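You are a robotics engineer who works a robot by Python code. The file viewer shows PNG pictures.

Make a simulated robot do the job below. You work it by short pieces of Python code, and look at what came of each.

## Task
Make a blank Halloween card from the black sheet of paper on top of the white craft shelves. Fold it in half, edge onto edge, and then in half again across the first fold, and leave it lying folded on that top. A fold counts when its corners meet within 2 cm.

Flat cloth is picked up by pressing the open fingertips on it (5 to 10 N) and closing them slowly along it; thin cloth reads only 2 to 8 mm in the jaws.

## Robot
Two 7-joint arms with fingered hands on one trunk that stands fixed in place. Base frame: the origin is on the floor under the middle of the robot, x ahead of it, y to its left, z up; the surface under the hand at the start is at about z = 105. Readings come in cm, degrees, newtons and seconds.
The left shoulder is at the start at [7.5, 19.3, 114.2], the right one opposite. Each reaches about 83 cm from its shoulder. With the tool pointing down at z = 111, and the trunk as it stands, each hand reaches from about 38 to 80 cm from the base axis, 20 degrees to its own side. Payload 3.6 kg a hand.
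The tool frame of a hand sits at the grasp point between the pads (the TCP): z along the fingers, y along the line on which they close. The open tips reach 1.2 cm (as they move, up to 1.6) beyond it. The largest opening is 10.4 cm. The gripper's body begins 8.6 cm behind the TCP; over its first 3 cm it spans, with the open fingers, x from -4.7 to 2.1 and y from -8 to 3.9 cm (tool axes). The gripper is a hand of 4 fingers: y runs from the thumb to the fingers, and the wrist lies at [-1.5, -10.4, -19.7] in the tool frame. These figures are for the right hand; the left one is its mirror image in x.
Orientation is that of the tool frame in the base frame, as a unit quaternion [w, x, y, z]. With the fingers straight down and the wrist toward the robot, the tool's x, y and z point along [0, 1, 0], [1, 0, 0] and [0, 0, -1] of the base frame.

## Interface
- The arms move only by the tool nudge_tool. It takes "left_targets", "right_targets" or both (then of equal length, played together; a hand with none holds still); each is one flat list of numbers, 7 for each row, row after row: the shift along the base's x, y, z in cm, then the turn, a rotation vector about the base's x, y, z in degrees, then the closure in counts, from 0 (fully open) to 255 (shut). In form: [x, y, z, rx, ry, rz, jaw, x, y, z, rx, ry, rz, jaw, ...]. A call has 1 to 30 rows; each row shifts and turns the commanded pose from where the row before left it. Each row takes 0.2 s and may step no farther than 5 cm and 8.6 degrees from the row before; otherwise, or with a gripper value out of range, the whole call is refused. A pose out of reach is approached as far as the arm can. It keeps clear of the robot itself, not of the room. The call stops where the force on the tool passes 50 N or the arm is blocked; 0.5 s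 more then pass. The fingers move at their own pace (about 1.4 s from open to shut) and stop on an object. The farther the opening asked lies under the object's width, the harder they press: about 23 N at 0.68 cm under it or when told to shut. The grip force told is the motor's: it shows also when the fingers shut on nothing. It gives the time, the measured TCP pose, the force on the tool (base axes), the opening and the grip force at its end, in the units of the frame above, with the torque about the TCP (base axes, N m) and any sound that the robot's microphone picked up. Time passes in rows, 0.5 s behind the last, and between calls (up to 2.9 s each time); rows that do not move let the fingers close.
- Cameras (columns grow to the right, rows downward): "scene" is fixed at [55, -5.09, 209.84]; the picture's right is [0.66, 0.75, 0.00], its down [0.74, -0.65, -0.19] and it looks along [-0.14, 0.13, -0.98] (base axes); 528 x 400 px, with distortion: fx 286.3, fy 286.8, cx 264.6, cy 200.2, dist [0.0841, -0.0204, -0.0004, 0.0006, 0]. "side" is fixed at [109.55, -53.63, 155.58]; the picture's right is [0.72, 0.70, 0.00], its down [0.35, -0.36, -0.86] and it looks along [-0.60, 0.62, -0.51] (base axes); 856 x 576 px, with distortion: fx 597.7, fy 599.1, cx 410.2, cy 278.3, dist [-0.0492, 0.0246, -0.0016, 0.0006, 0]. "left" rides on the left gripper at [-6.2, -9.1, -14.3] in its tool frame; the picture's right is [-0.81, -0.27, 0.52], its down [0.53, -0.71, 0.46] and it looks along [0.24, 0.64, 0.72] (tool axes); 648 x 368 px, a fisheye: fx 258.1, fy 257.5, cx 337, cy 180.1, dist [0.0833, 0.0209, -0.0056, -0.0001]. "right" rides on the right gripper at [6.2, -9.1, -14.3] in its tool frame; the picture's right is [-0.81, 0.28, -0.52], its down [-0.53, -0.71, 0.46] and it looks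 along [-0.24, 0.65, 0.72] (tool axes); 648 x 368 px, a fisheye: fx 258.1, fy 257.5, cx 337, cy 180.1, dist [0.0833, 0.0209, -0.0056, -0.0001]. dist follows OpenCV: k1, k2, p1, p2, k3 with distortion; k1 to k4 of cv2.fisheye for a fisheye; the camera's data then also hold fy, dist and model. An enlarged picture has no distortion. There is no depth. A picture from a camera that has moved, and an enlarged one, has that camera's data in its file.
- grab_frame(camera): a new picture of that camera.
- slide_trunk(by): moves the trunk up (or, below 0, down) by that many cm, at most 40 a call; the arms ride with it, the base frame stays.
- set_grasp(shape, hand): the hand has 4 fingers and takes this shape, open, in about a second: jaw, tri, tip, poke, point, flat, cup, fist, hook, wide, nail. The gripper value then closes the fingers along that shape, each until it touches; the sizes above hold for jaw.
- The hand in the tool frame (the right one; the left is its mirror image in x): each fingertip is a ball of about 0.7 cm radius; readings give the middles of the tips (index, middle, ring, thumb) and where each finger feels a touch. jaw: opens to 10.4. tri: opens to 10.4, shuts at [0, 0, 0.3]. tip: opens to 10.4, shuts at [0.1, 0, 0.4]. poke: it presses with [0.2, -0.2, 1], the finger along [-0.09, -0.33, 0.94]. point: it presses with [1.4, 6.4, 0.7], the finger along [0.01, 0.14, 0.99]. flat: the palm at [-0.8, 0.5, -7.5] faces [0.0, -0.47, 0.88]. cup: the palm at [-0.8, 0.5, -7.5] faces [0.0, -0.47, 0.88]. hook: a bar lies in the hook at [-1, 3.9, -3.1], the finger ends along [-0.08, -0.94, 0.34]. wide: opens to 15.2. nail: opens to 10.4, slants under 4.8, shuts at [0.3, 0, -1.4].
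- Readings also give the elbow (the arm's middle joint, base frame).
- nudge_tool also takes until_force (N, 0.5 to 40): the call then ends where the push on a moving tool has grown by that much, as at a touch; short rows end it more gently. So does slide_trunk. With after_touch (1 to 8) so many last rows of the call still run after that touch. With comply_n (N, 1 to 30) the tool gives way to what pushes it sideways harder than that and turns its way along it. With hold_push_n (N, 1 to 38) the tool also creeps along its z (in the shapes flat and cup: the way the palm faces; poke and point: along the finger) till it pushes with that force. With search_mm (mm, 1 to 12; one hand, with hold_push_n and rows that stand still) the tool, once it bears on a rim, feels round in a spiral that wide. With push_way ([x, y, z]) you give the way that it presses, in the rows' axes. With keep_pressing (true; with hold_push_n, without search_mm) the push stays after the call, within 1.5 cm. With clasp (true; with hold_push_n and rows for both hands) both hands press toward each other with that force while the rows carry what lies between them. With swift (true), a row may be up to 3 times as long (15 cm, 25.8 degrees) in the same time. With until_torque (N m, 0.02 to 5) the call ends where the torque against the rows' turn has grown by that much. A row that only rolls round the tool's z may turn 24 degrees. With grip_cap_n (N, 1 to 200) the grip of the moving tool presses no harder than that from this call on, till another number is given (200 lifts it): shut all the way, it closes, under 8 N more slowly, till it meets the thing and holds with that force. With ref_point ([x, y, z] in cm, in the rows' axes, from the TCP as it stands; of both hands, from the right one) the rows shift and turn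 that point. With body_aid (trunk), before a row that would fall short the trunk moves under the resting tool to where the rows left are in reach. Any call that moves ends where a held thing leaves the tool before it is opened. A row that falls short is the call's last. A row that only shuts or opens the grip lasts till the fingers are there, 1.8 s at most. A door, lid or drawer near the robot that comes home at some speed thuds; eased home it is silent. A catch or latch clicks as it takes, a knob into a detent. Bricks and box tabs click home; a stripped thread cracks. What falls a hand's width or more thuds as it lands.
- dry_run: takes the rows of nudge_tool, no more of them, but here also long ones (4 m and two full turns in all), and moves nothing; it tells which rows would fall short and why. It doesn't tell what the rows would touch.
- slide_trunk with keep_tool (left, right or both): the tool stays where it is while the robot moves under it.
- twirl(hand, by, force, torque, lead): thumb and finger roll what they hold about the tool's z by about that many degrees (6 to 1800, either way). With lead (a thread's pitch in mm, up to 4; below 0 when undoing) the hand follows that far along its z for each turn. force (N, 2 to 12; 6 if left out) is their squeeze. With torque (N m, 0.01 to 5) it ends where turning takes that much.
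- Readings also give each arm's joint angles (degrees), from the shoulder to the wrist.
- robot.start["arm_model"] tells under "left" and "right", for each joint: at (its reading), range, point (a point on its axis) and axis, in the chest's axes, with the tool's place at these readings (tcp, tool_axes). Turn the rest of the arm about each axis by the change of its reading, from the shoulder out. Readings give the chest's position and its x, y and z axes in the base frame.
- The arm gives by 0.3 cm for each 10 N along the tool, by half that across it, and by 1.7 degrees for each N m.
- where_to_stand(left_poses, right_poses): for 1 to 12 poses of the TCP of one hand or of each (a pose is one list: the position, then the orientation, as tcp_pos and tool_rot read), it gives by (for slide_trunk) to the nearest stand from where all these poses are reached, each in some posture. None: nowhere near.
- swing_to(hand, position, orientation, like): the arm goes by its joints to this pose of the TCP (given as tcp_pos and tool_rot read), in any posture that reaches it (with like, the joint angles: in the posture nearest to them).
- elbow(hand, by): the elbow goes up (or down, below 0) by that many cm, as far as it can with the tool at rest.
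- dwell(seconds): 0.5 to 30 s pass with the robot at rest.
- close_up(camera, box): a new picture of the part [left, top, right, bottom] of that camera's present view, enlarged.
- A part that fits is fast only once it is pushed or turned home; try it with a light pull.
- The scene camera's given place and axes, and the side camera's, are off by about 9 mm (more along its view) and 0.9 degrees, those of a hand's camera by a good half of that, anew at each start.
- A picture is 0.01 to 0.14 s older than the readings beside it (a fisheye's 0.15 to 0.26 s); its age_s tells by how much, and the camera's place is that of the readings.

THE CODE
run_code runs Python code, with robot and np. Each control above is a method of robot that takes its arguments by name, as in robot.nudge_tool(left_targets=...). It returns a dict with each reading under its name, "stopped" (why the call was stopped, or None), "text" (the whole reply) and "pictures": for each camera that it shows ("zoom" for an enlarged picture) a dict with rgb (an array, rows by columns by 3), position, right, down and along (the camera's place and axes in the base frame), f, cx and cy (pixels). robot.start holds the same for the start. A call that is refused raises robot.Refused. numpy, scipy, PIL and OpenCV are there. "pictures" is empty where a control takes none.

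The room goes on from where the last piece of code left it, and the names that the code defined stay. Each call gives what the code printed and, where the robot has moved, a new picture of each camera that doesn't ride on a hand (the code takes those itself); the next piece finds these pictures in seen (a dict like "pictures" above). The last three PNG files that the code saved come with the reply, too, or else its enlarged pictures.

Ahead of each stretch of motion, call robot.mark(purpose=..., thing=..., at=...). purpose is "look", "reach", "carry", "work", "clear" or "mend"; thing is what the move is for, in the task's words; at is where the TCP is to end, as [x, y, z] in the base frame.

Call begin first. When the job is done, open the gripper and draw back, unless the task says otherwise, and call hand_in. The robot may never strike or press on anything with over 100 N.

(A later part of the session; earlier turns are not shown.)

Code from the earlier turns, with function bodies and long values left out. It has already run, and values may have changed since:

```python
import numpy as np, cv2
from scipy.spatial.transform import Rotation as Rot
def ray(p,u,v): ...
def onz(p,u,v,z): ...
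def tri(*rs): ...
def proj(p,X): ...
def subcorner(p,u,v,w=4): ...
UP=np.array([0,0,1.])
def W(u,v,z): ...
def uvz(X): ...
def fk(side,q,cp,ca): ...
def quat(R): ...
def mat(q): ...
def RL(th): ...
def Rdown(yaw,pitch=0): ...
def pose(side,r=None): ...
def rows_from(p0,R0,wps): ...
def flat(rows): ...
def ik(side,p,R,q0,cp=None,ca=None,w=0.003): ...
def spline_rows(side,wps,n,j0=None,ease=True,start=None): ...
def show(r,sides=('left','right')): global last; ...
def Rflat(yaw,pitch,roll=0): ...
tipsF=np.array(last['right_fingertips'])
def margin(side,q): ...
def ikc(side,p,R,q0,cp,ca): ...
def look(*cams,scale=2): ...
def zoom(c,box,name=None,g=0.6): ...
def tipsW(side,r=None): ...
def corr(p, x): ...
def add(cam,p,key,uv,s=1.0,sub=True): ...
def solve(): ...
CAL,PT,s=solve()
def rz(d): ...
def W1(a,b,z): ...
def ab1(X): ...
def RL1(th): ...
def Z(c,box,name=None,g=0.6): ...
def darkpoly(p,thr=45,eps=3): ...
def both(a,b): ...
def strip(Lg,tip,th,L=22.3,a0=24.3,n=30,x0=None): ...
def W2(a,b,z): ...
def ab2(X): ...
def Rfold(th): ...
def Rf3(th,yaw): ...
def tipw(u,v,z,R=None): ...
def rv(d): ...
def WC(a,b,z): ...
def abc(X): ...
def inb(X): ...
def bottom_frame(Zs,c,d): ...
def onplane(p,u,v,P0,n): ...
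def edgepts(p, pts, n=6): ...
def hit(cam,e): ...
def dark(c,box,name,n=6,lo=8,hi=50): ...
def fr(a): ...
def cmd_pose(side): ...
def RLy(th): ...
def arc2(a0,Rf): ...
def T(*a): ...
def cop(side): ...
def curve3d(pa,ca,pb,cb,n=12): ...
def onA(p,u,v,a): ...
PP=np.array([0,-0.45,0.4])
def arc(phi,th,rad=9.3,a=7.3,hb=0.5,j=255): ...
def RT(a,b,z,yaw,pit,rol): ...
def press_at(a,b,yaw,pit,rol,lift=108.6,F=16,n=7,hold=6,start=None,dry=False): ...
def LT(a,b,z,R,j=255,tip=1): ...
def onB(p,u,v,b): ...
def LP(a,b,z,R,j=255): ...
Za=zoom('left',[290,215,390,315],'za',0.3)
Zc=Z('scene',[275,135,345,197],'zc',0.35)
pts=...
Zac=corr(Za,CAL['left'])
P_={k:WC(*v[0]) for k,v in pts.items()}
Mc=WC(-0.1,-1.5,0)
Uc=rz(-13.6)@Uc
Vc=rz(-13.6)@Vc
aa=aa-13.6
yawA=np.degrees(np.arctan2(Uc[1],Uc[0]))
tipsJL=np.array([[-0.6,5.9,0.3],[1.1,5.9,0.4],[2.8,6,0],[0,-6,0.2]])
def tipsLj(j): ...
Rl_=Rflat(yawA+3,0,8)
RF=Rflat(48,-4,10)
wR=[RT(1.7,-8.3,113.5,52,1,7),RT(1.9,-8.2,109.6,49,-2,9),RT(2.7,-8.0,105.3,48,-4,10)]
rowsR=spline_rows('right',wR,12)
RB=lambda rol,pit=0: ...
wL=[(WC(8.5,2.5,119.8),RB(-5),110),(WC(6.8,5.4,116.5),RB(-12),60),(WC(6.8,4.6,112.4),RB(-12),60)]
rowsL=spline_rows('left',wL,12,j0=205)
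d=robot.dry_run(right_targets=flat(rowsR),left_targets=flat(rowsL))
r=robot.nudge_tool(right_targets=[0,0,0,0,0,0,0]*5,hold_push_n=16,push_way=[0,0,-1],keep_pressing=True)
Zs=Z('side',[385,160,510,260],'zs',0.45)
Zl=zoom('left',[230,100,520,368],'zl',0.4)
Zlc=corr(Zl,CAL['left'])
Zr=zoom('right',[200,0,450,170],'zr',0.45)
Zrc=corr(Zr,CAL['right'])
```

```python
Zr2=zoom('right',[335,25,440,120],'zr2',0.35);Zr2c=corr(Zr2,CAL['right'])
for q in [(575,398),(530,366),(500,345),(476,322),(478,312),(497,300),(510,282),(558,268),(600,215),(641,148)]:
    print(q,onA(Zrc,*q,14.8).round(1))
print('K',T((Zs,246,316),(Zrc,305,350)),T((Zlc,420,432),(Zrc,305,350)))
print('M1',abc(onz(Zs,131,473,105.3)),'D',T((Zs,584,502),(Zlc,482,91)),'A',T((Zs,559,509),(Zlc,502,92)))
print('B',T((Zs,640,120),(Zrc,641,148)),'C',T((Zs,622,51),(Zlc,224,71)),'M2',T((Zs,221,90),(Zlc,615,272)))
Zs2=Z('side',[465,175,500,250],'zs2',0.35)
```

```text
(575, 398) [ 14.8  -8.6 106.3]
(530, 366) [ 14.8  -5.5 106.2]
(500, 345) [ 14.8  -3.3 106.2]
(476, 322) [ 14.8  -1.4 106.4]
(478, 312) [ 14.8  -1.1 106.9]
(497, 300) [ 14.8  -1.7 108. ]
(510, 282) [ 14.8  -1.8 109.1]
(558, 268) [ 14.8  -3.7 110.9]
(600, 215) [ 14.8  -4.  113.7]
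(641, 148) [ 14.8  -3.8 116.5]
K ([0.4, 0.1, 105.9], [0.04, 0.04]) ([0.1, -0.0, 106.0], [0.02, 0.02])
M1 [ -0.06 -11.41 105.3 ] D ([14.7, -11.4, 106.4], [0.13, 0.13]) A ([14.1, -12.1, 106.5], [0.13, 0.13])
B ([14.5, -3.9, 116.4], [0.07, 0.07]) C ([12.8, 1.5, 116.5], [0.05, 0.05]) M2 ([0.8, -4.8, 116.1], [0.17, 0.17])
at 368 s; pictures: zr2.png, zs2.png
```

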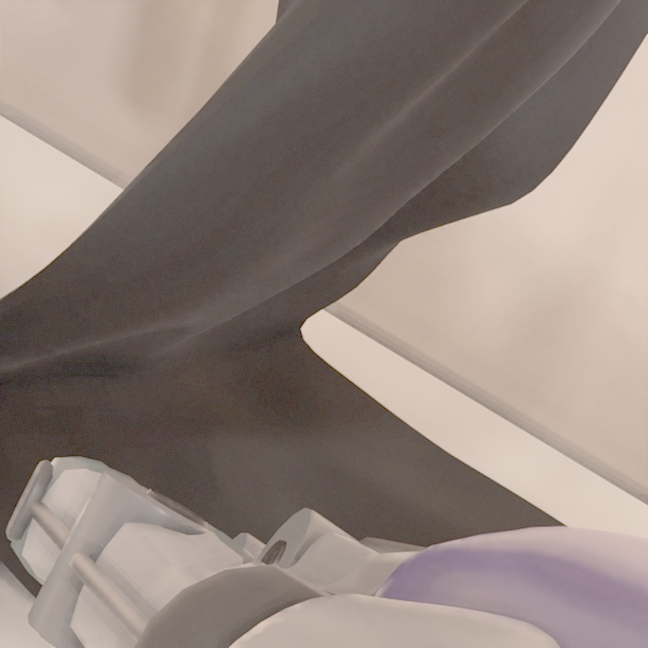

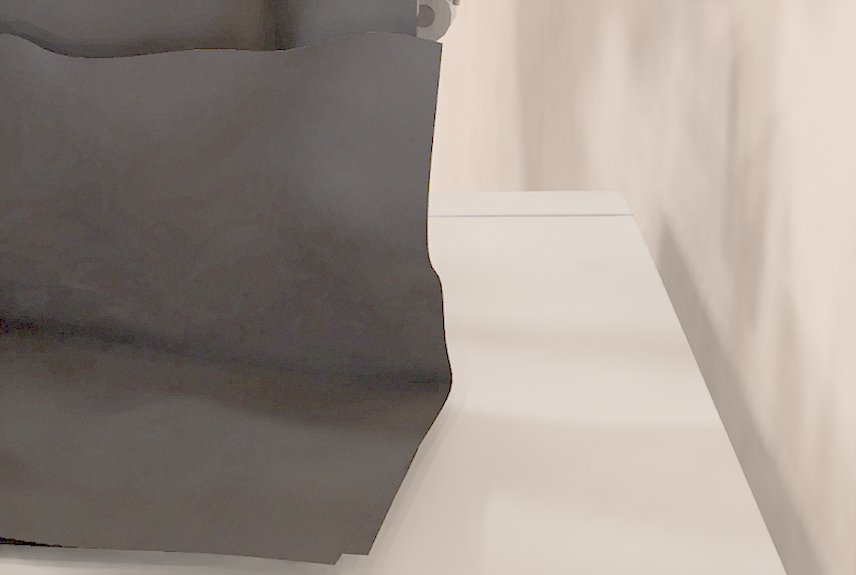

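```python
wL=[(WC(7.0,1.2,111.7),RB(-9),58),(WC(7.1,-1.6,111.2),RB(-5),52),(WC(7.3,-3.2,109.9),RB(-2),48)]
rowsL=spline_rows('left',wL,10,j0=60)
d=robot.dry_run(left_targets=flat(rowsL));print(d['text'][:300])
if d['text'].startswith('every row'):
    robot.mark(purpose='work',thing='black sheet: close the second fold',at=wL[-1][0].round(1).tolist())
    r=robot.nudge_tool(left_targets=flat(rowsL)+[0,0,0,0,0,0,48]*3);show(r)
    print(abc(tipsW('left')).round(1),abc(tipsW('right')).round(1))
    Zs=Z('side',[385,175,510,260],'zs',0.45)
    Zl=zoom('left',[230,100,520,368],'zl',0.4);Zlc=corr(Zl,CAL['left'])
    Zr=zoom('right',[260,20,480,170],'zr',0.45);Zrc=corr(Zr,CAL['right'])
```

```text
every row is in reach
left fingertips at the last pose, as now bent (base frame): [[46.2, 29.1, 109.4], [45.4, 30.5, 109.4], [44.6, 32.0, 109.7], [37.6, 24.9, 109.6]]
t 371.5 stopped None
left tcp uvz [ 10.34  11.75 109.73] F [-0.1, -0.3, 0.8] T [0.0, 0.0, -0.02] gap 8.18 grip 0.0 q [19.8, 117.5, 36.3, 133.5, 89.0, -82.3, 87.5] elbow [-23.57   5.94 129.04]
   tips [[12.46, 16.17, 109.38], [10.92, 16.75, 109.36], [9.18, 17.26, 109.59], [8.78, 6.98, 109.51]]
right tcp uvz [ 11.61  -4.16 102.63] F [-1.0, -0.1, 15.2] T [0.82, -1.34, 0.01] gap 9.61 grip 0.2 q [136.8, 15.7, -88.4, 132.7, -116.5, 63.1, -96.0] elbow [ 42.4  -29.73 122.62]
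   tips [[10.78, 5.05, 106.51], [12.92, 6.12, 105.74], [15.18, 5.38, 105.69], [8.34, 0.67, 108.55]]
  | left_mean force: [0.37, 0.06, -0.19]
  | right_mean force: [-0.8, -0.85, 15.82]
  | right_still pressing with: 16
  | right_touch: [-, -, [-3.41, 9.74, -1.84], -]
  | left joints allow a turn about the tool's z of: [230.0, -100.0]
  | chest position: [5.78, -0.1, 114.73]
[[ 12.1  -3.6 109.4]
 [ 12.1  -1.9 109.4]
 [ 12.   -0.1 109.6]
 [  2.2  -3.4 109.5]] [[  1.1  -6.  106.5]
 [  2.9  -7.6 105.7]
 [  3.  -10.  105.7]
 [ -3.8  -5.3 108.6]]
at 372 s; pictures: scene, side, zs.png, zl.png, zr.png
```

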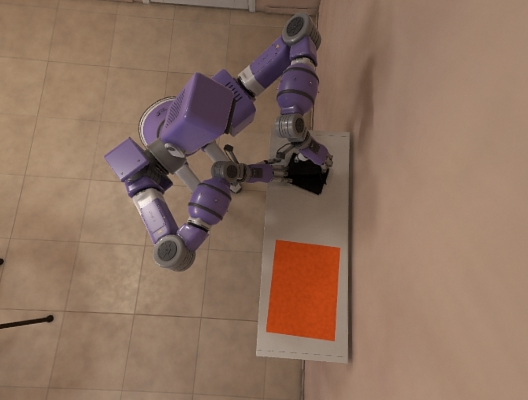

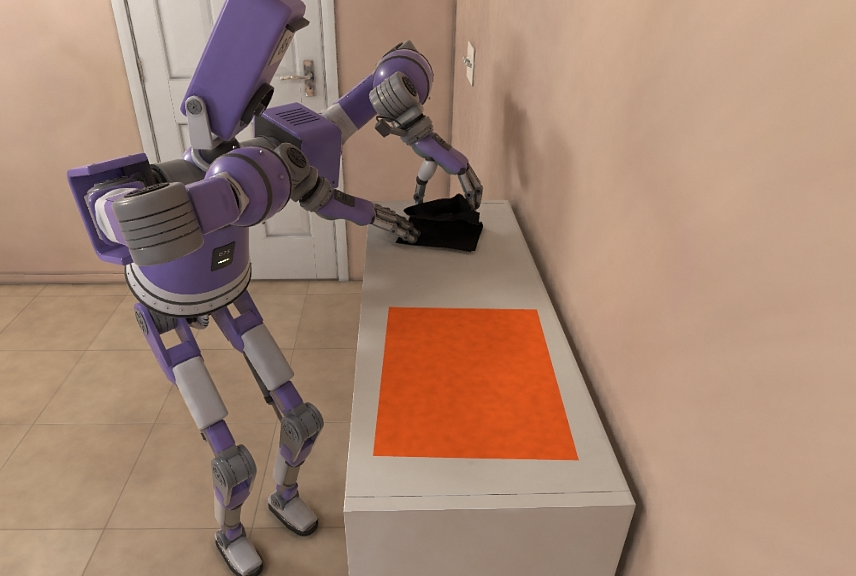

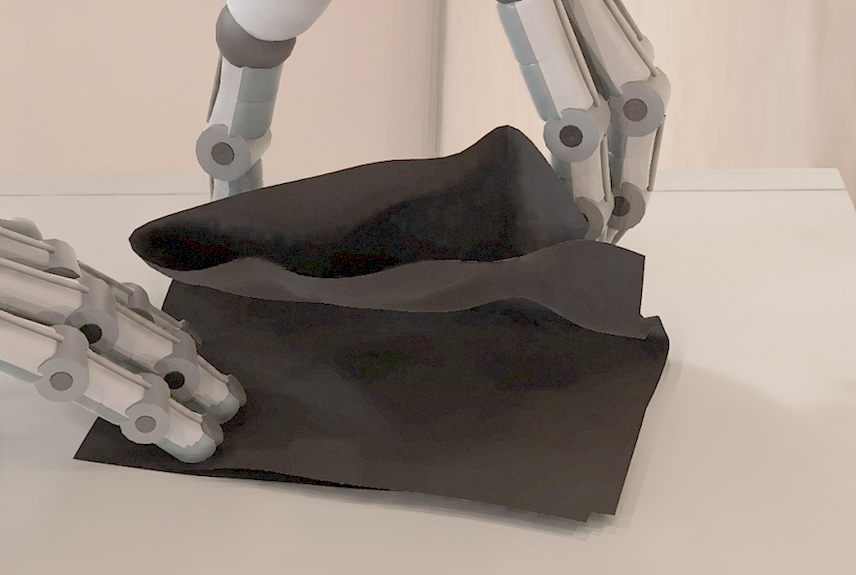

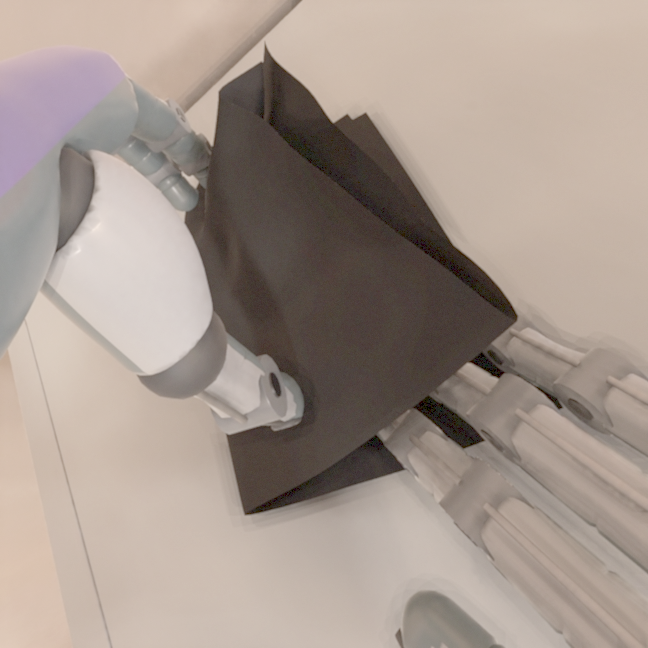

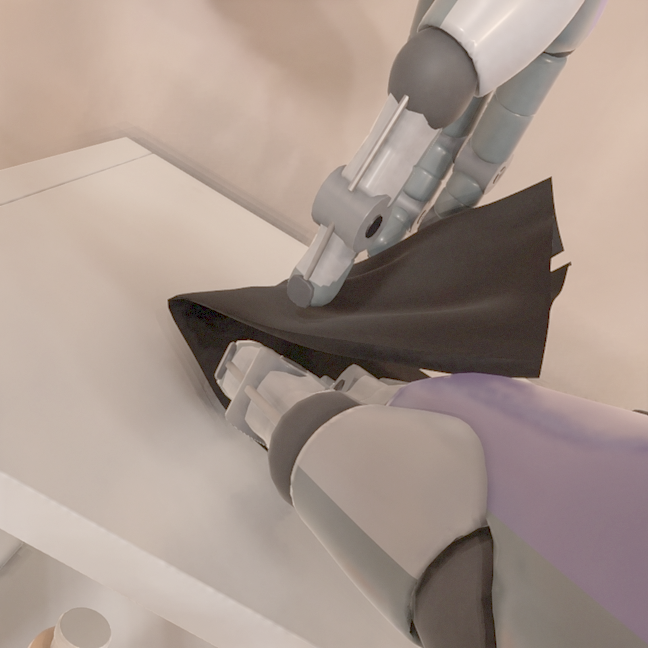

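```python
pr,Rr_=pose('right');pc,_=cmd_pose('right');print(abc(pr),abc(pc))
hR=np.array([np.cos(np.radians(48)),np.sin(np.radians(48)),0])
p1=np.array([pr[0],pr[1],RT(0,0,106.0,48,-4,10)[0][2]-0.4])
wR=[(p1,RF,0),(p1-5.2*hR+0.6*UP,RF,0),RT(-1.0,-11.0,111.5,50,-3,6),RT(5.6,-9.4,111.6,50,-2,3)]
rowsR=spline_rows('right',wR,14,start=(pc,RF))
wL=[(WC(7.5,-4.3,108.6),RB(-2),42),(WC(7.7,-4.7,107.1),RB(-2),36)]
rowsL=[[0,0,0,0,0,0,48]]*4+spline_rows('left',wL,6,j0=48)+[[0,0,0,0,0,0,36]]*4
rowsR2=spline_rows('right',[RT(6.6,-9.0,105.0,50,-2,3)],4,start=wR[-1][:2])
d=robot.dry_run(right_targets=flat(rowsR+rowsR2),left_targets=flat(rowsL+[[0,0,0,0,0,0,36]]*4));print(d['text'][:700])
```

```text
[ -7.16 -10.05 102.63] [ -7.13 -10.18 101.18]
every row is in reach
left fingertips at the last pose, as now bent (base frame): [[47.5, 28.0, 106.8], [46.6, 29.5, 106.7], [45.8, 31.0, 107.1], [38.6, 23.7, 106.9]]
right fingertips at the last pose, as now bent (base frame): [[41.2, 22.6, 106.3], [43.6, 21.9, 105.7], [44.8, 19.8, 105.9], [36.5, 21.1, 108.5]]
at 372 s; pictures: scene, side
```

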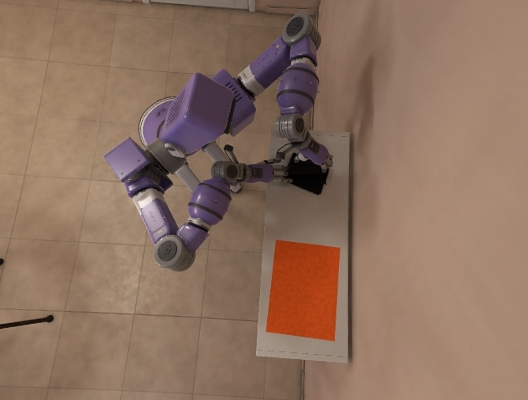

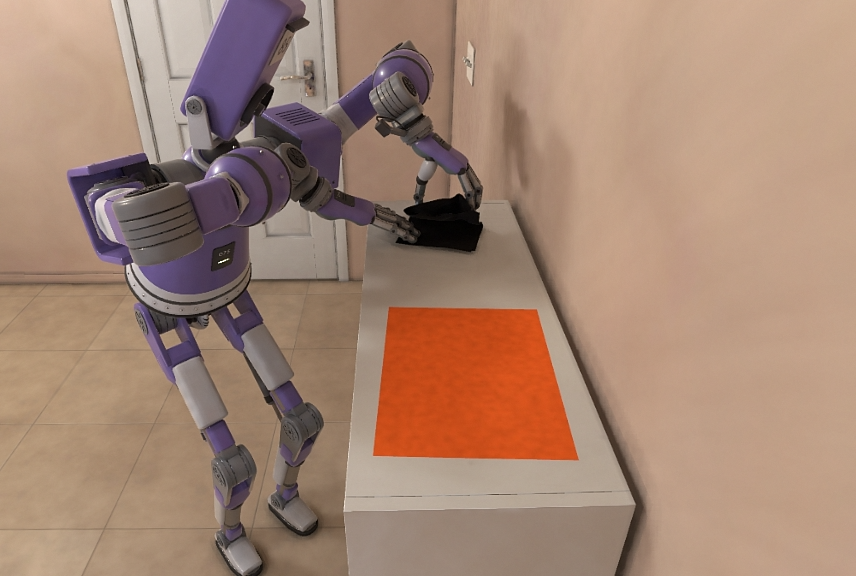

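```python
rowsL=[[0,0,0,0,0,0,48]]*5+spline_rows('left',wL,5,j0=48)+[[0,0,0,0,0,0,36]]*4
robot.mark(purpose='work',thing='black sheet: close the second fold',at=wL[-1][0].round(1).tolist())
r=robot.nudge_tool(right_targets=flat(rowsR),left_targets=flat(rowsL));show(r)
Rcur=wR[-1][1]
print(abc(tipsW('left')).round(1),abc(tipsW('right')).round(1))
Zs=Z('side',[385,185,510,265],'zs',0.45)
Zl=zoom('left',[230,100,520,368],'zl',0.4);Zlc=corr(Zl,CAL['left'])
Zc=Z('scene',[275,140,345,200],'zc',0.4)
```

```text
t 374.9 stopped None
left tcp uvz [ 12.01  11.87 107.31] F [0.4, -0.2, 0.4] T [0.01, 0.01, 0.0] gap 8.74 grip 0.2 q [14.6, 120.7, 35.6, 134.1, 85.7, -78.3, 92.0] elbow [-21.74   6.41 130.06]
   tips [[14.19, 16.6, 106.79], [12.63, 17.16, 106.75], [11.01, 17.69, 107.06], [10.39, 6.99, 107.02]]
right tcp uvz [ 14.74  -2.57 109.92] F [-0.8, -0.1, -0.4] T [0.01, 0.01, 0.02] gap 9.61 grip 0.0 q [144.8, 15.3, -80.7, 118.8, -93.8, 68.6, -117.8] elbow [ 40.92 -30.79 126.83]
   tips [[13.19, 6.93, 112.64], [15.38, 8.0, 112.16], [17.63, 7.23, 112.33], [10.67, 2.65, 114.95]]
  | left joints allow a turn about the tool's z of: [240.0, -100.0]
  | right joints allow a turn about the tool's z of: [40.0, -40.0]
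  | chest position: [5.84, -0.07, 114.78]
[[ 13.1  -5.  106.8]
 [ 13.1  -3.4 106.7]
 [ 13.   -1.7 107.1]
 [  2.8  -4.9 107. ]] [[  3.8  -7.6 112.6]
 [  5.5  -9.2 112.2]
 [  5.6 -11.6 112.3]
 [ -1.1  -6.7 114.9]]
at 375 s; pictures: scene, side, zs.png, zl.png, zc.png
```

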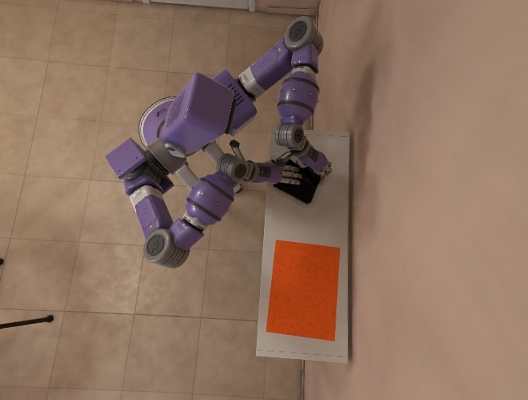

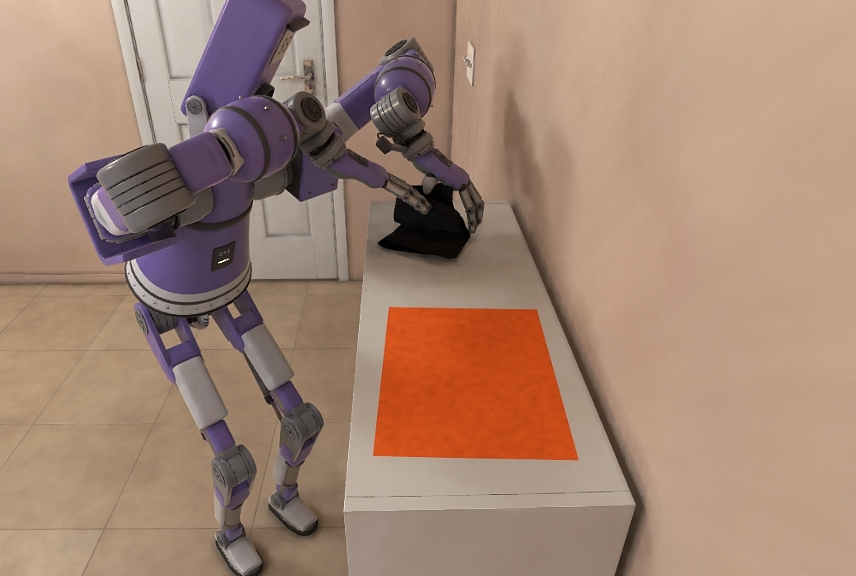

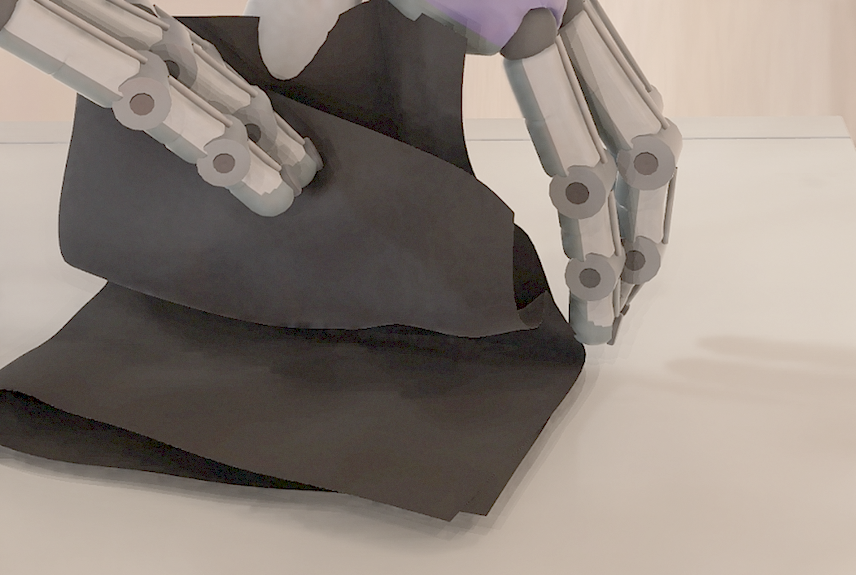

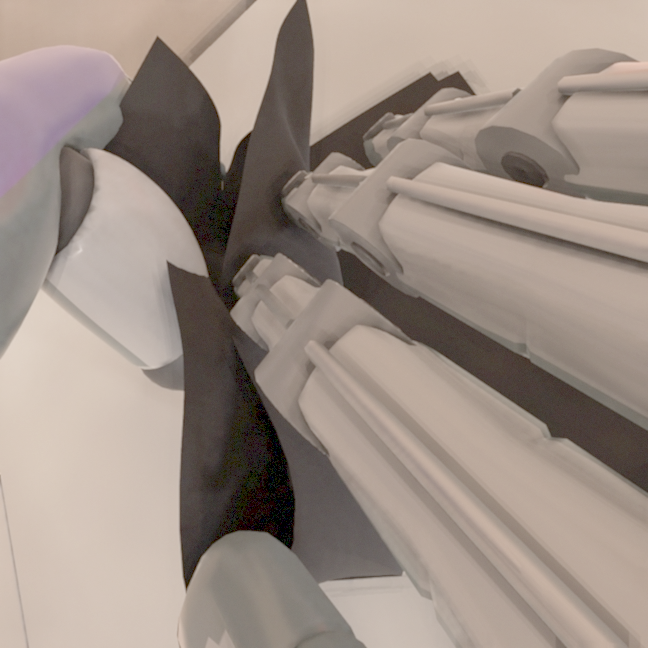

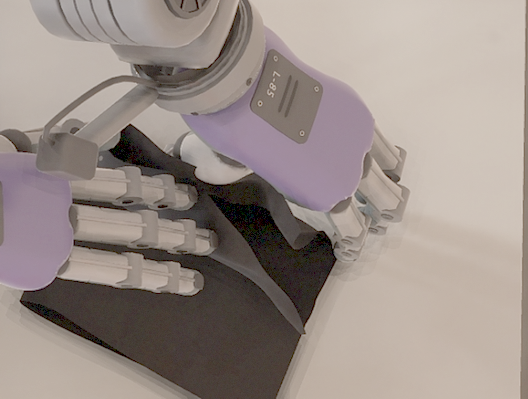

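```python
Zs=Z('side',[362,170,502,270],'zs',0.4)
Zc=Z('scene',[262,145,342,210],'zc',0.35)
Zr=zoom('right',[200,20,500,250],'zr',0.4);Zrc=corr(Zr,CAL['right'])
```

```text
at 375 s; pictures: zs.png, zc.png, zr.png
```

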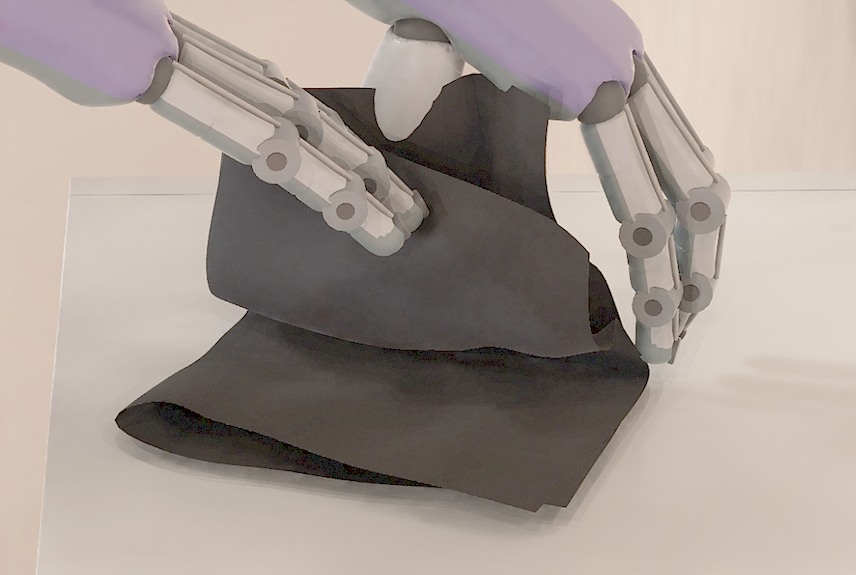

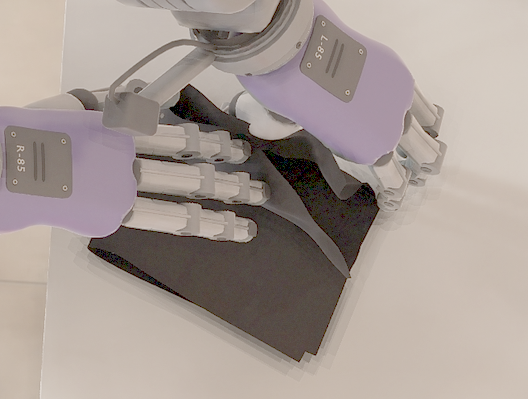

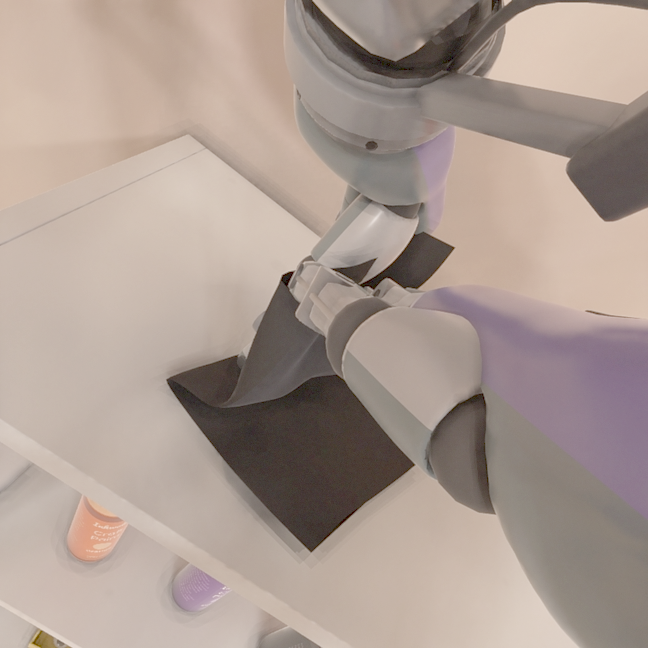

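```python
pts=dict(M1=T((Zs,115,420),(Zc,88,248)),M1b=T((Zs,115,420),(Zrc,310,552)),K=T((Zs,248,312),(Zrc,167,380)),A=T((Zs,535,511),(Zc,300,362)),D=T((Zs,567,506),(Zc,316,355)),
 kink=T((Zs,210,290),(Zrc,222,405)),M2=T((Zc,185,85),(Zrc,285,272)),B=T((Zs,589,252),(Zc,349,278)),H=T((Zs,649,370),(Zc,378,208)),C=T((Zrc,455,247),(Zlc,157,36)))
for k,v in pts.items(): print(k,v,uvz(WC(*v[0])))
print(abc(tipsW('left')).round(1),abc(tipsW('right')).round(1))
```

```text
M1 ([-2.5, -14.6, 106.3], [0.04, 0.04]) [ 17.53  -1.44 106.3 ]
M1b ([-2.5, -14.6, 106.3], [0.01, 0.01]) [ 17.53  -1.44 106.3 ]
K ([-1.6, -3.6, 105.3], [0.08, 0.08]) [  7.58   3.34 105.3 ]
A ([11.7, -16.1, 106.1], [0.06, 0.06]) [ 24.01  11.28 106.1 ]
D ([12.4, -15.3, 106.0], [0.02, 0.02]) [ 23.51  12.22 106.  ]
kink ([-1.8, -6.8, 107.6], [0.1, 0.1]) [ 10.49   2.01 107.6 ]
M2 ([-0.4, -5.5, 114.2], [0.14, 0.14]) [  9.78   3.78 114.2 ]
B ([12.0, -12.1, 113.0], [0.0, 0.0]) [ 20.38  12.99 113.  ]
H ([12.7, -5.6, 106.1], [0.07, 0.07]) [ 14.56  15.97 106.1 ]
C ([9.1, -8.2, 116.2], [0.01, 0.01]) [ 15.7   11.68 116.2 ]
[[ 13.1  -5.  106.8]
 [ 13.1  -3.4 106.7]
 [ 13.   -1.7 107.1]
 [  2.8  -4.9 107. ]] [[  3.8  -7.6 112.6]
 [  5.5  -9.2 112.2]
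 [  5.6 -11.6 112.3]
 [ -1.1  -6.7 114.9]]
at 375 s; pictures: none, as the robot has not moved
```

```python
RF=Rflat(44,-4,10)
wR=[RT(2.6,-11.3,111.0,47,-3,6),RT(0.0,-11.6,109.0,45,-4,9),RT(0.4,-11.3,105.3,44,-4,10)]
print(abc(tipsF@RF.T+wR[-1][0]).round(1).tolist())
rowsR=spline_rows('right',wR,10)
d=robot.dry_run(right_targets=flat(rowsR));print(d['text'][:300])
if d['text'].startswith('every row'):
    robot.mark(purpose='mend',thing='black sheet: hold the base again',at=wR[-1][0].round(1).tolist())
    r=robot.nudge_tool(right_targets=flat(rowsR));show(r,('right',))
    r=robot.nudge_tool(right_targets=[0,0,0,0,0,0,0]*5,hold_push_n=14,push_way=[0,0,-1],keep_pressing=True);show(r)
    Rcur=RF
    print(abc(tipsW('left')).round(1),abc(tipsW('right')).round(1))
    Zs=Z('side',[362,170,502,270],'zs',0.4)
    Zc=Z('scene',[262,145,342,210],'zc',0.35)
    Zr=zoom('right',[220,0,500,200],'zr',0.4);Zrc=corr(Zr,CAL['right'])
```

```text
[[-1.3, -9.6, 106.1], [0.4, -11.3, 105.3], [0.1, -13.6, 105.2], [-6.5, -7.7, 108.5]]
every row is in reach
right fingertips at the last pose, as now bent (base frame): [[37.0, 17.9, 106.4], [39.3, 17.0, 105.6], [40.1, 14.8, 105.5], [32.3, 16.8, 108.8]]
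t 377.3 stopped None
right tcp uvz [ 13.36  -7.77 103.08] F [0.3, 0.2, 0.8] T [0.05, -0.14, -0.11] gap 9.61 grip 0.1 q [139.4, 20.5, -86.6, 138.6, -111.2, 66.9, -91.6] elbow [ 43.4  -32.06 123.98]
   tips [[13.33, 1.7, 106.31], [15.57, 2.51, 105.61], [17.71, 1.55, 105.67], [10.57, -2.36, 108.74]]
  | right joints allow a turn about the tool's z of: [120.0, -50.0]
  | chest position: [5.89, -0.07, 114.89]
t 379.0 stopped None
left tcp uvz [ 12.    11.83 107.31] F [0.2, 0.3, 0.5] T [-0.01, 0.03, 0.02] gap 8.87 grip 0.1 q [14.5, 120.7, 35.5, 134.2, 85.5, -78.2, 92.2] elbow [-21.76   6.51 130.04]
   tips [[14.17, 16.56, 106.79], [12.61, 17.12, 106.75], [11.0, 17.65, 107.06], [10.41, 6.79, 107.0]]
right tcp uvz [ 13.29  -7.69 102.52] F [-1.3, 0.3, 11.3] T [0.52, -0.98, -0.02] gap 9.61 grip 0.1 q [138.2, 20.6, -87.8, 140.2, -115.8, 67.3, -89.7] elbow [ 43.67 -32.08 123.36]
   tips [[13.17, 1.66, 106.09], [15.43, 2.67, 105.73], [17.55, 1.7, 105.7], [10.41, -2.5, 108.34]]
  | left_mean force: [-0.01, 0.24, 0.28]
  | right_mean force: [-0.93, -0.98, 7.65]
  | right_still pressing with: 14
  | right joints allow a turn about the tool's z of: [120.0, -50.0]
  | chest position: [5.84, -0.09, 114.89]
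[[ 13.1  -5.  106.8]
 [ 13.1  -3.4 106.7]
 [ 13.   -1.7 107.1]
 [  2.6  -5.  107. ]] [[ -1.2  -9.4 106.1]
 [  0.6 -11.2 105.7]
 [  0.4 -13.5 105.7]
 [ -6.   -8.3 108.3]]
at 381 s; pictures: scene, side, zs.png, zc.png, zr.png
```

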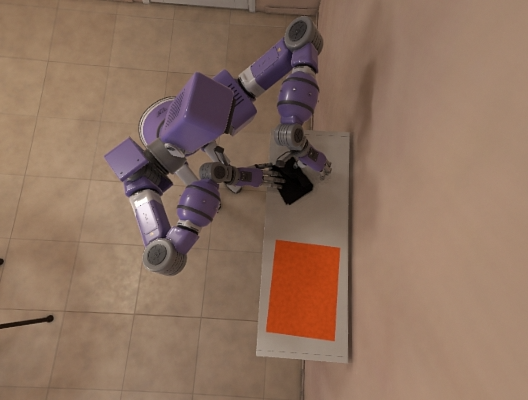

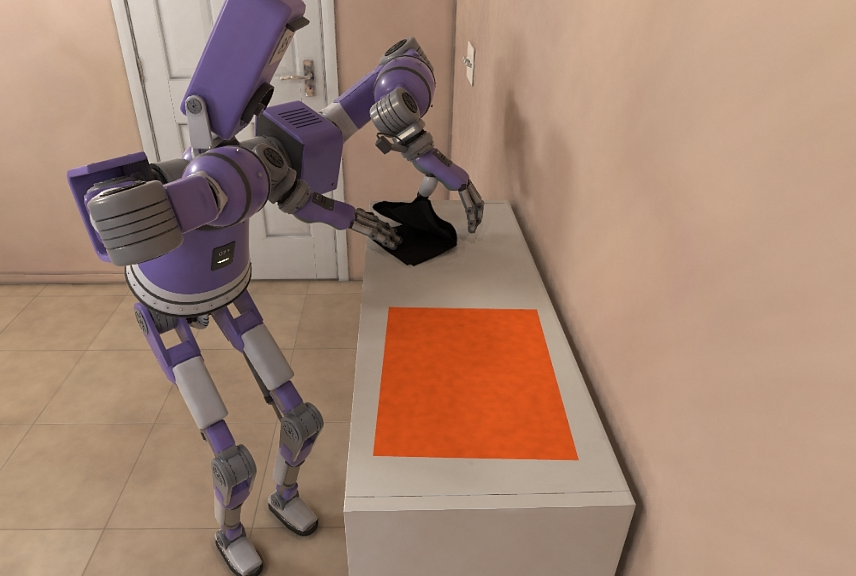

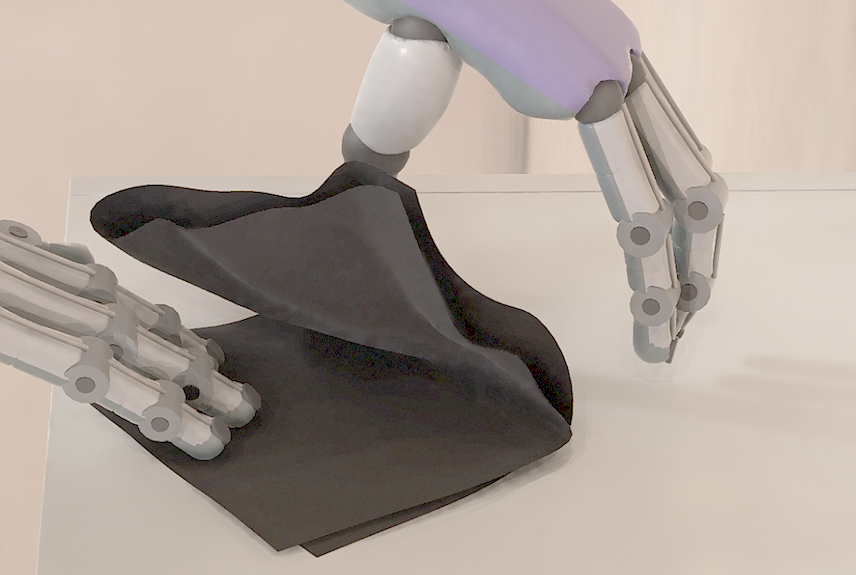

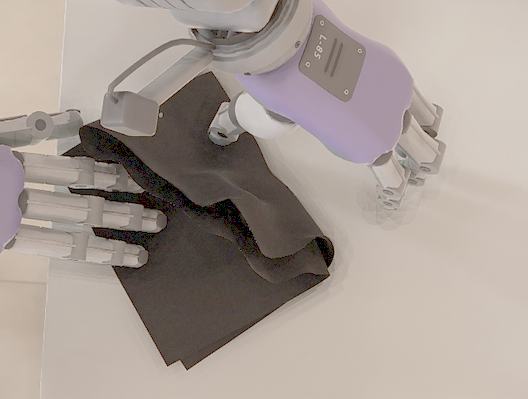

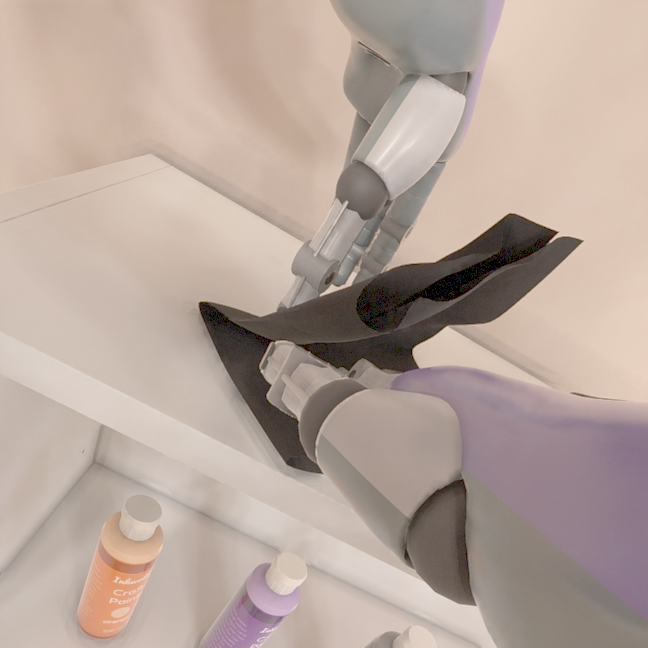

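```python
pts=dict(K=T((Zc,210,72),(Zrc,200,303)),M1=T((Zc,65,155),(Zrc,288,465)),A=T((Zs,277,550),(Zc,167,365)),D=T((Zs,317,556),(Zc,187,370)),H=T((Zs,571,435),(Zc,333,262)),M2=T((Zs,91,215),(Zc,82,132)),B=T((Zs,400,195),(Zrc,583,240)),C=T((Zs,415,190),(Zrc,557,232)))
for k,v in pts.items(): print(k,v,uvz(WC(*v[0])))
P_={k:WC(*v[0]) for k,v in pts.items()}
e=(P_['A']+P_['D'])/2-P_['M1'];f=P_['K']-P_['M1']
ya=np.degrees(np.arctan2(e[1],e[0]));yb=np.degrees(np.arctan2(f[1],f[0]))-90;print(ya,yb)
def setframe(K,yaw):
    global Mc,Uc,Vc,aa,yawA
    Mc=np.array([K[0],K[1],0.]);t=np.radians(yaw);Uc=np.array([np.cos(t),np.sin(t),0]);Vc=np.array([-np.sin(t),np.cos(t),0]);aa=yaw-47.3;yawA=yaw
setframe(P_['K'],(ya+yb)/2)
for k,v in P_.items(): print(k,abc(v).round(1))
print(abc(tipsW('left')).round(1),abc(tipsW('right')).round(1))
print(abc(RLy(90)[:,0]+Mc),abc(RLy(90)[:,1]+Mc))
```

```text
K ([0.2, -1.3, 105.6], [0.02, 0.02]) [  6.07   5.84 105.6 ]
M1 ([-6.0, -10.0, 105.7], [0.36, 0.36]) [ 11.98  -3.06 105.7 ]
A ([4.4, -19.1, 105.2], [0.1, 0.1]) [ 24.2    3.39 105.2 ]
D ([5.6, -18.9, 105.1], [0.1, 0.1]) [ 24.44   4.58 105.1 ]
H ([11.3, -9.6, 105.4], [0.11, 0.11]) [ 17.8   13.24 105.4 ]
M2 ([-5.1, -9.4, 110.9], [0.03, 0.03]) [ 11.74  -2.01 110.9 ]
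B ([6.7, -14.1, 115.3], [0.29, 0.29]) [ 20.35   7.33 115.3 ]
C ([6.8, -13.0, 115.0], [0.29, 0.29]) [ 19.36   7.82 115.  ]
-12.960023915588316 -9.145949081297942
K [  0.    0.  105.6]
M1 [  0.4 -10.7 105.7]
A [ 14.1 -11.6 105.2]
D [ 15.  -10.7 105.1]
H [ 13.9   0.1 105.4]
M2 [  0.7  -9.7 110.9]
B [ 12.9  -6.2 115.3]
C [ 12.3  -5.3 115. ]
[[ 12.5   4.9 106.8]
 [ 11.5   6.2 106.7]
 [ 10.4   7.5 107.1]
 [  4.2  -1.5 107. ]] [[  3.8  -7.3 106.1]
 [  6.3  -7.6 105.7]
 [  7.6  -9.5 105.7]
 [ -0.7  -9.4 108.3]]
[1. 0. 0.] [ 0. -1.  0.]
at 381 s; pictures: none, as the robot has not moved
```

```python
pl,Rl=pose('left')
Rh=RLy(100)
mid=Rot.from_rotvec(0.12*Rot.from_matrix(Rh@Rl.T).as_rotvec()).as_matrix()@Rl
mid2=Rot.from_rotvec(0.45*Rot.from_matrix(Rh@Rl.T).as_rotvec()).as_matrix()@Rl
wps=[(pl+3.5*Vc+4.0*UP,Rl,36),(pl+4.5*Vc+10.0*UP,mid,45),(WC(8.5,3.0,120.5),mid2,60),(WC(8.3,-1.5,120.5),Rh,70)]
rows=spline_rows('left',wps,23,j0=36)
d=robot.dry_run(left_targets=flat(rows));print(d['text'][:400])
if d['text'].startswith('every row'):
    robot.mark(purpose='mend',thing='black sheet: take the flap again',at=WC(8.3,-2,112).round(1).tolist())
    r=robot.nudge_tool(left_targets=flat(rows));show(r)
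    print(abc(tipsW('left')).round(1),abc(tipsW('right')).round(1))
    Zs=Z('side',[362,170,502,270],'zs',0.4)
    Zl=zoom('left',[200,100,520,368],'zl',0.4);Zlc=corr(Zl,CAL['left'])
    Zr=zoom('right',[220,0,500,200],'zr',0.4);Zrc=corr(Zr,CAL['right'])
```

```text
every row is in reach
left fingertips at the last pose, as now bent (base frame): [[40.8, 17.8, 119.1], [42.5, 17.5, 119.1], [44.1, 17.1, 119.4], [43.3, 27.9, 121.0]]
t 386.9 stopped None
left tcp uvz [ 13.99   8.8  120.25] F [-0.2, -0.4, 0.5] T [0.01, 0.03, -0.01] gap 7.58 grip 0.1 q [-6.2, 129.1, 64.2, 86.5, 146.1, -97.5, -61.4] elbow [-14.14   8.45 130.51]
   tips [[15.83, 4.82, 119.01], [17.23, 5.6, 119.14], [18.65, 6.35, 119.45], [11.58, 12.65, 120.7]]
right tcp uvz [ 13.39  -7.59 102.57] F [-1.2, -0.8, 15.3] T [0.74, -1.31, -0.13] gap 9.61 grip 0.1 q [138.4, 20.3, -87.7, 140.5, -116.7, 67.7, -89.1] elbow [ 43.65 -32.19 123.41]
   tips [[13.3, 1.7, 106.28], [15.36, 2.6, 105.54], [17.74, 1.64, 105.62], [10.5, -2.48, 108.45]]
  | right_still pressing with: 14
  | right_touch: [-, -, [-3.39, 9.6, -1.76], -]
  | left joints allow a turn about the tool's z of: [40.0, -170.0]
  | chest position: [5.75, -0.07, 114.81]
[[  7.8  -6.  119. ]
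 [  9.4  -6.1 119.1]
 [ 11.   -6.2 119.5]
 [  8.3   2.9 120.7]] [[  4.   -7.3 106.3]
 [  6.2  -7.6 105.5]
 [  7.7  -9.7 105.6]
 [ -0.6  -9.4 108.5]]
at 387 s; pictures: scene, side, zs.png, zl.png, zr.png
```

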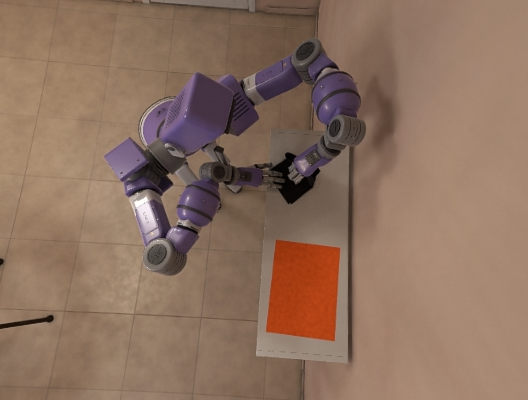

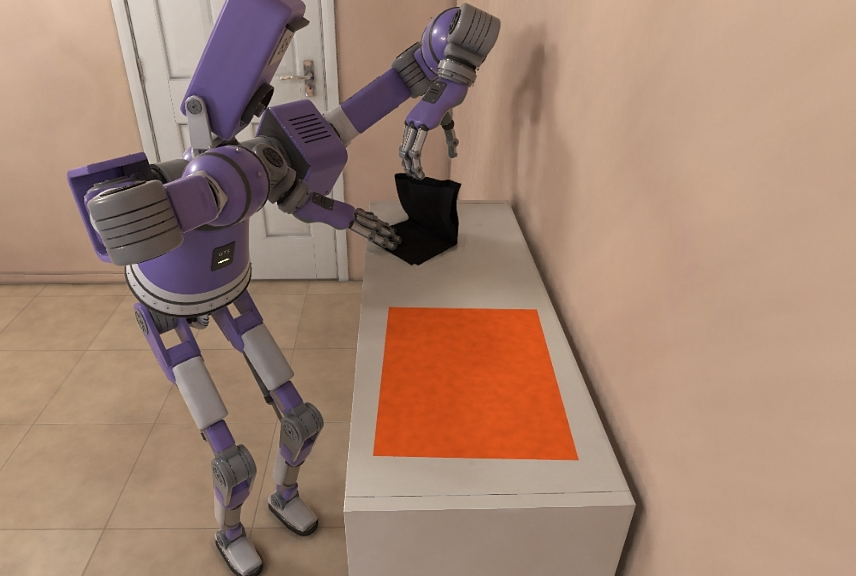

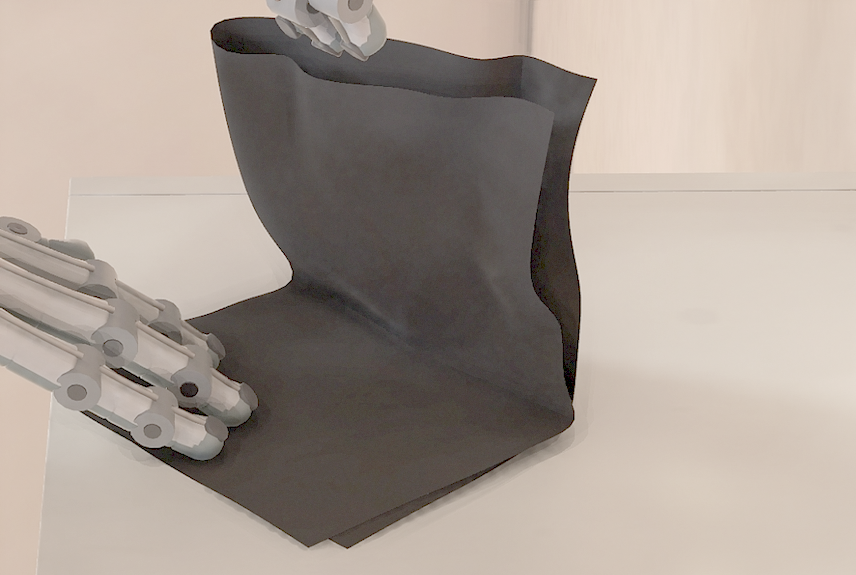

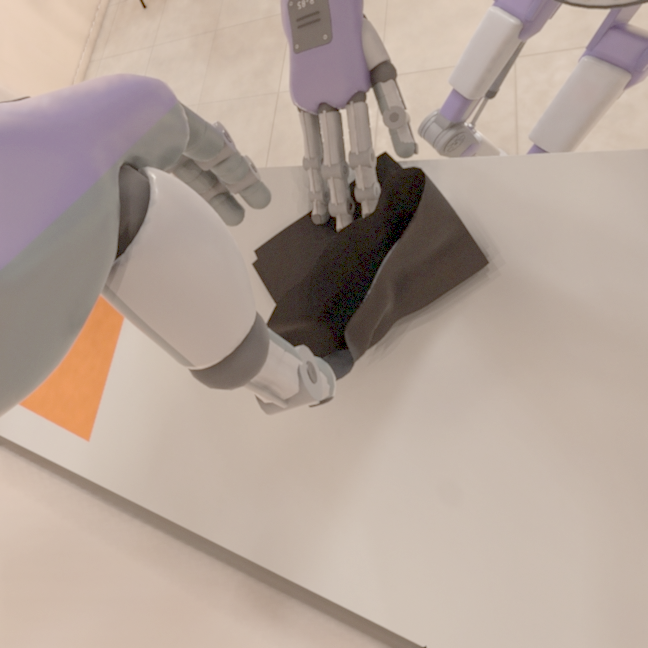

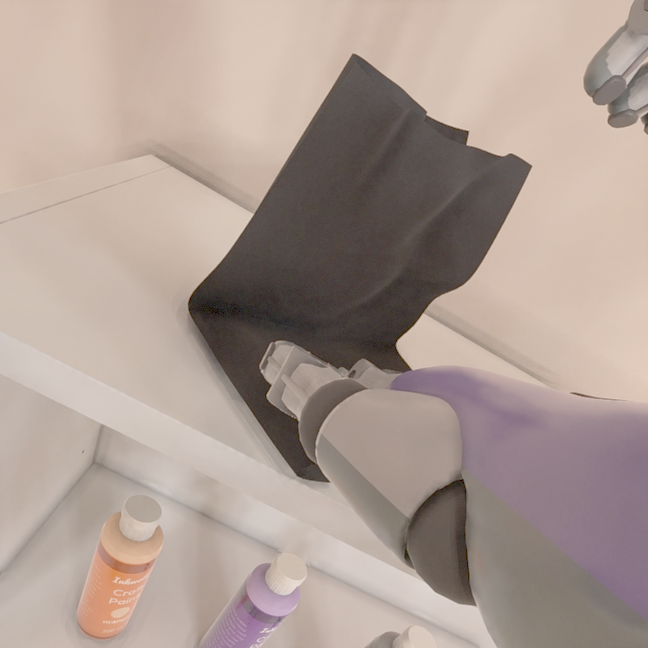

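```python
print(PP, Mc, yawA, aa)
Zs=Z('side',[362,170,502,270],'Zs')
Zc=Z('scene',[150,120,270,210],'Zc')
o=look('left','right','side','scene')
Zr=Z('right',[200,60,460,260],'Zr')
print([ (k, proj(corr(o[k],CAL[k]),WC(7,0,110))) for k in o])
```

```text
[ 0.   -0.45  0.4 ] [34.57 25.87  0.  ] -11.05298649844313 -58.35298649844313
[('left', array([[400.73, 250.58]])), ('right', array([[382.22,  50.21]])), ('side', array([[434.82, 210.65]])), ('scene', array([[304.31, 168.82]]))]
at 387 s; pictures: side.png, scene.png, Zr.png
```

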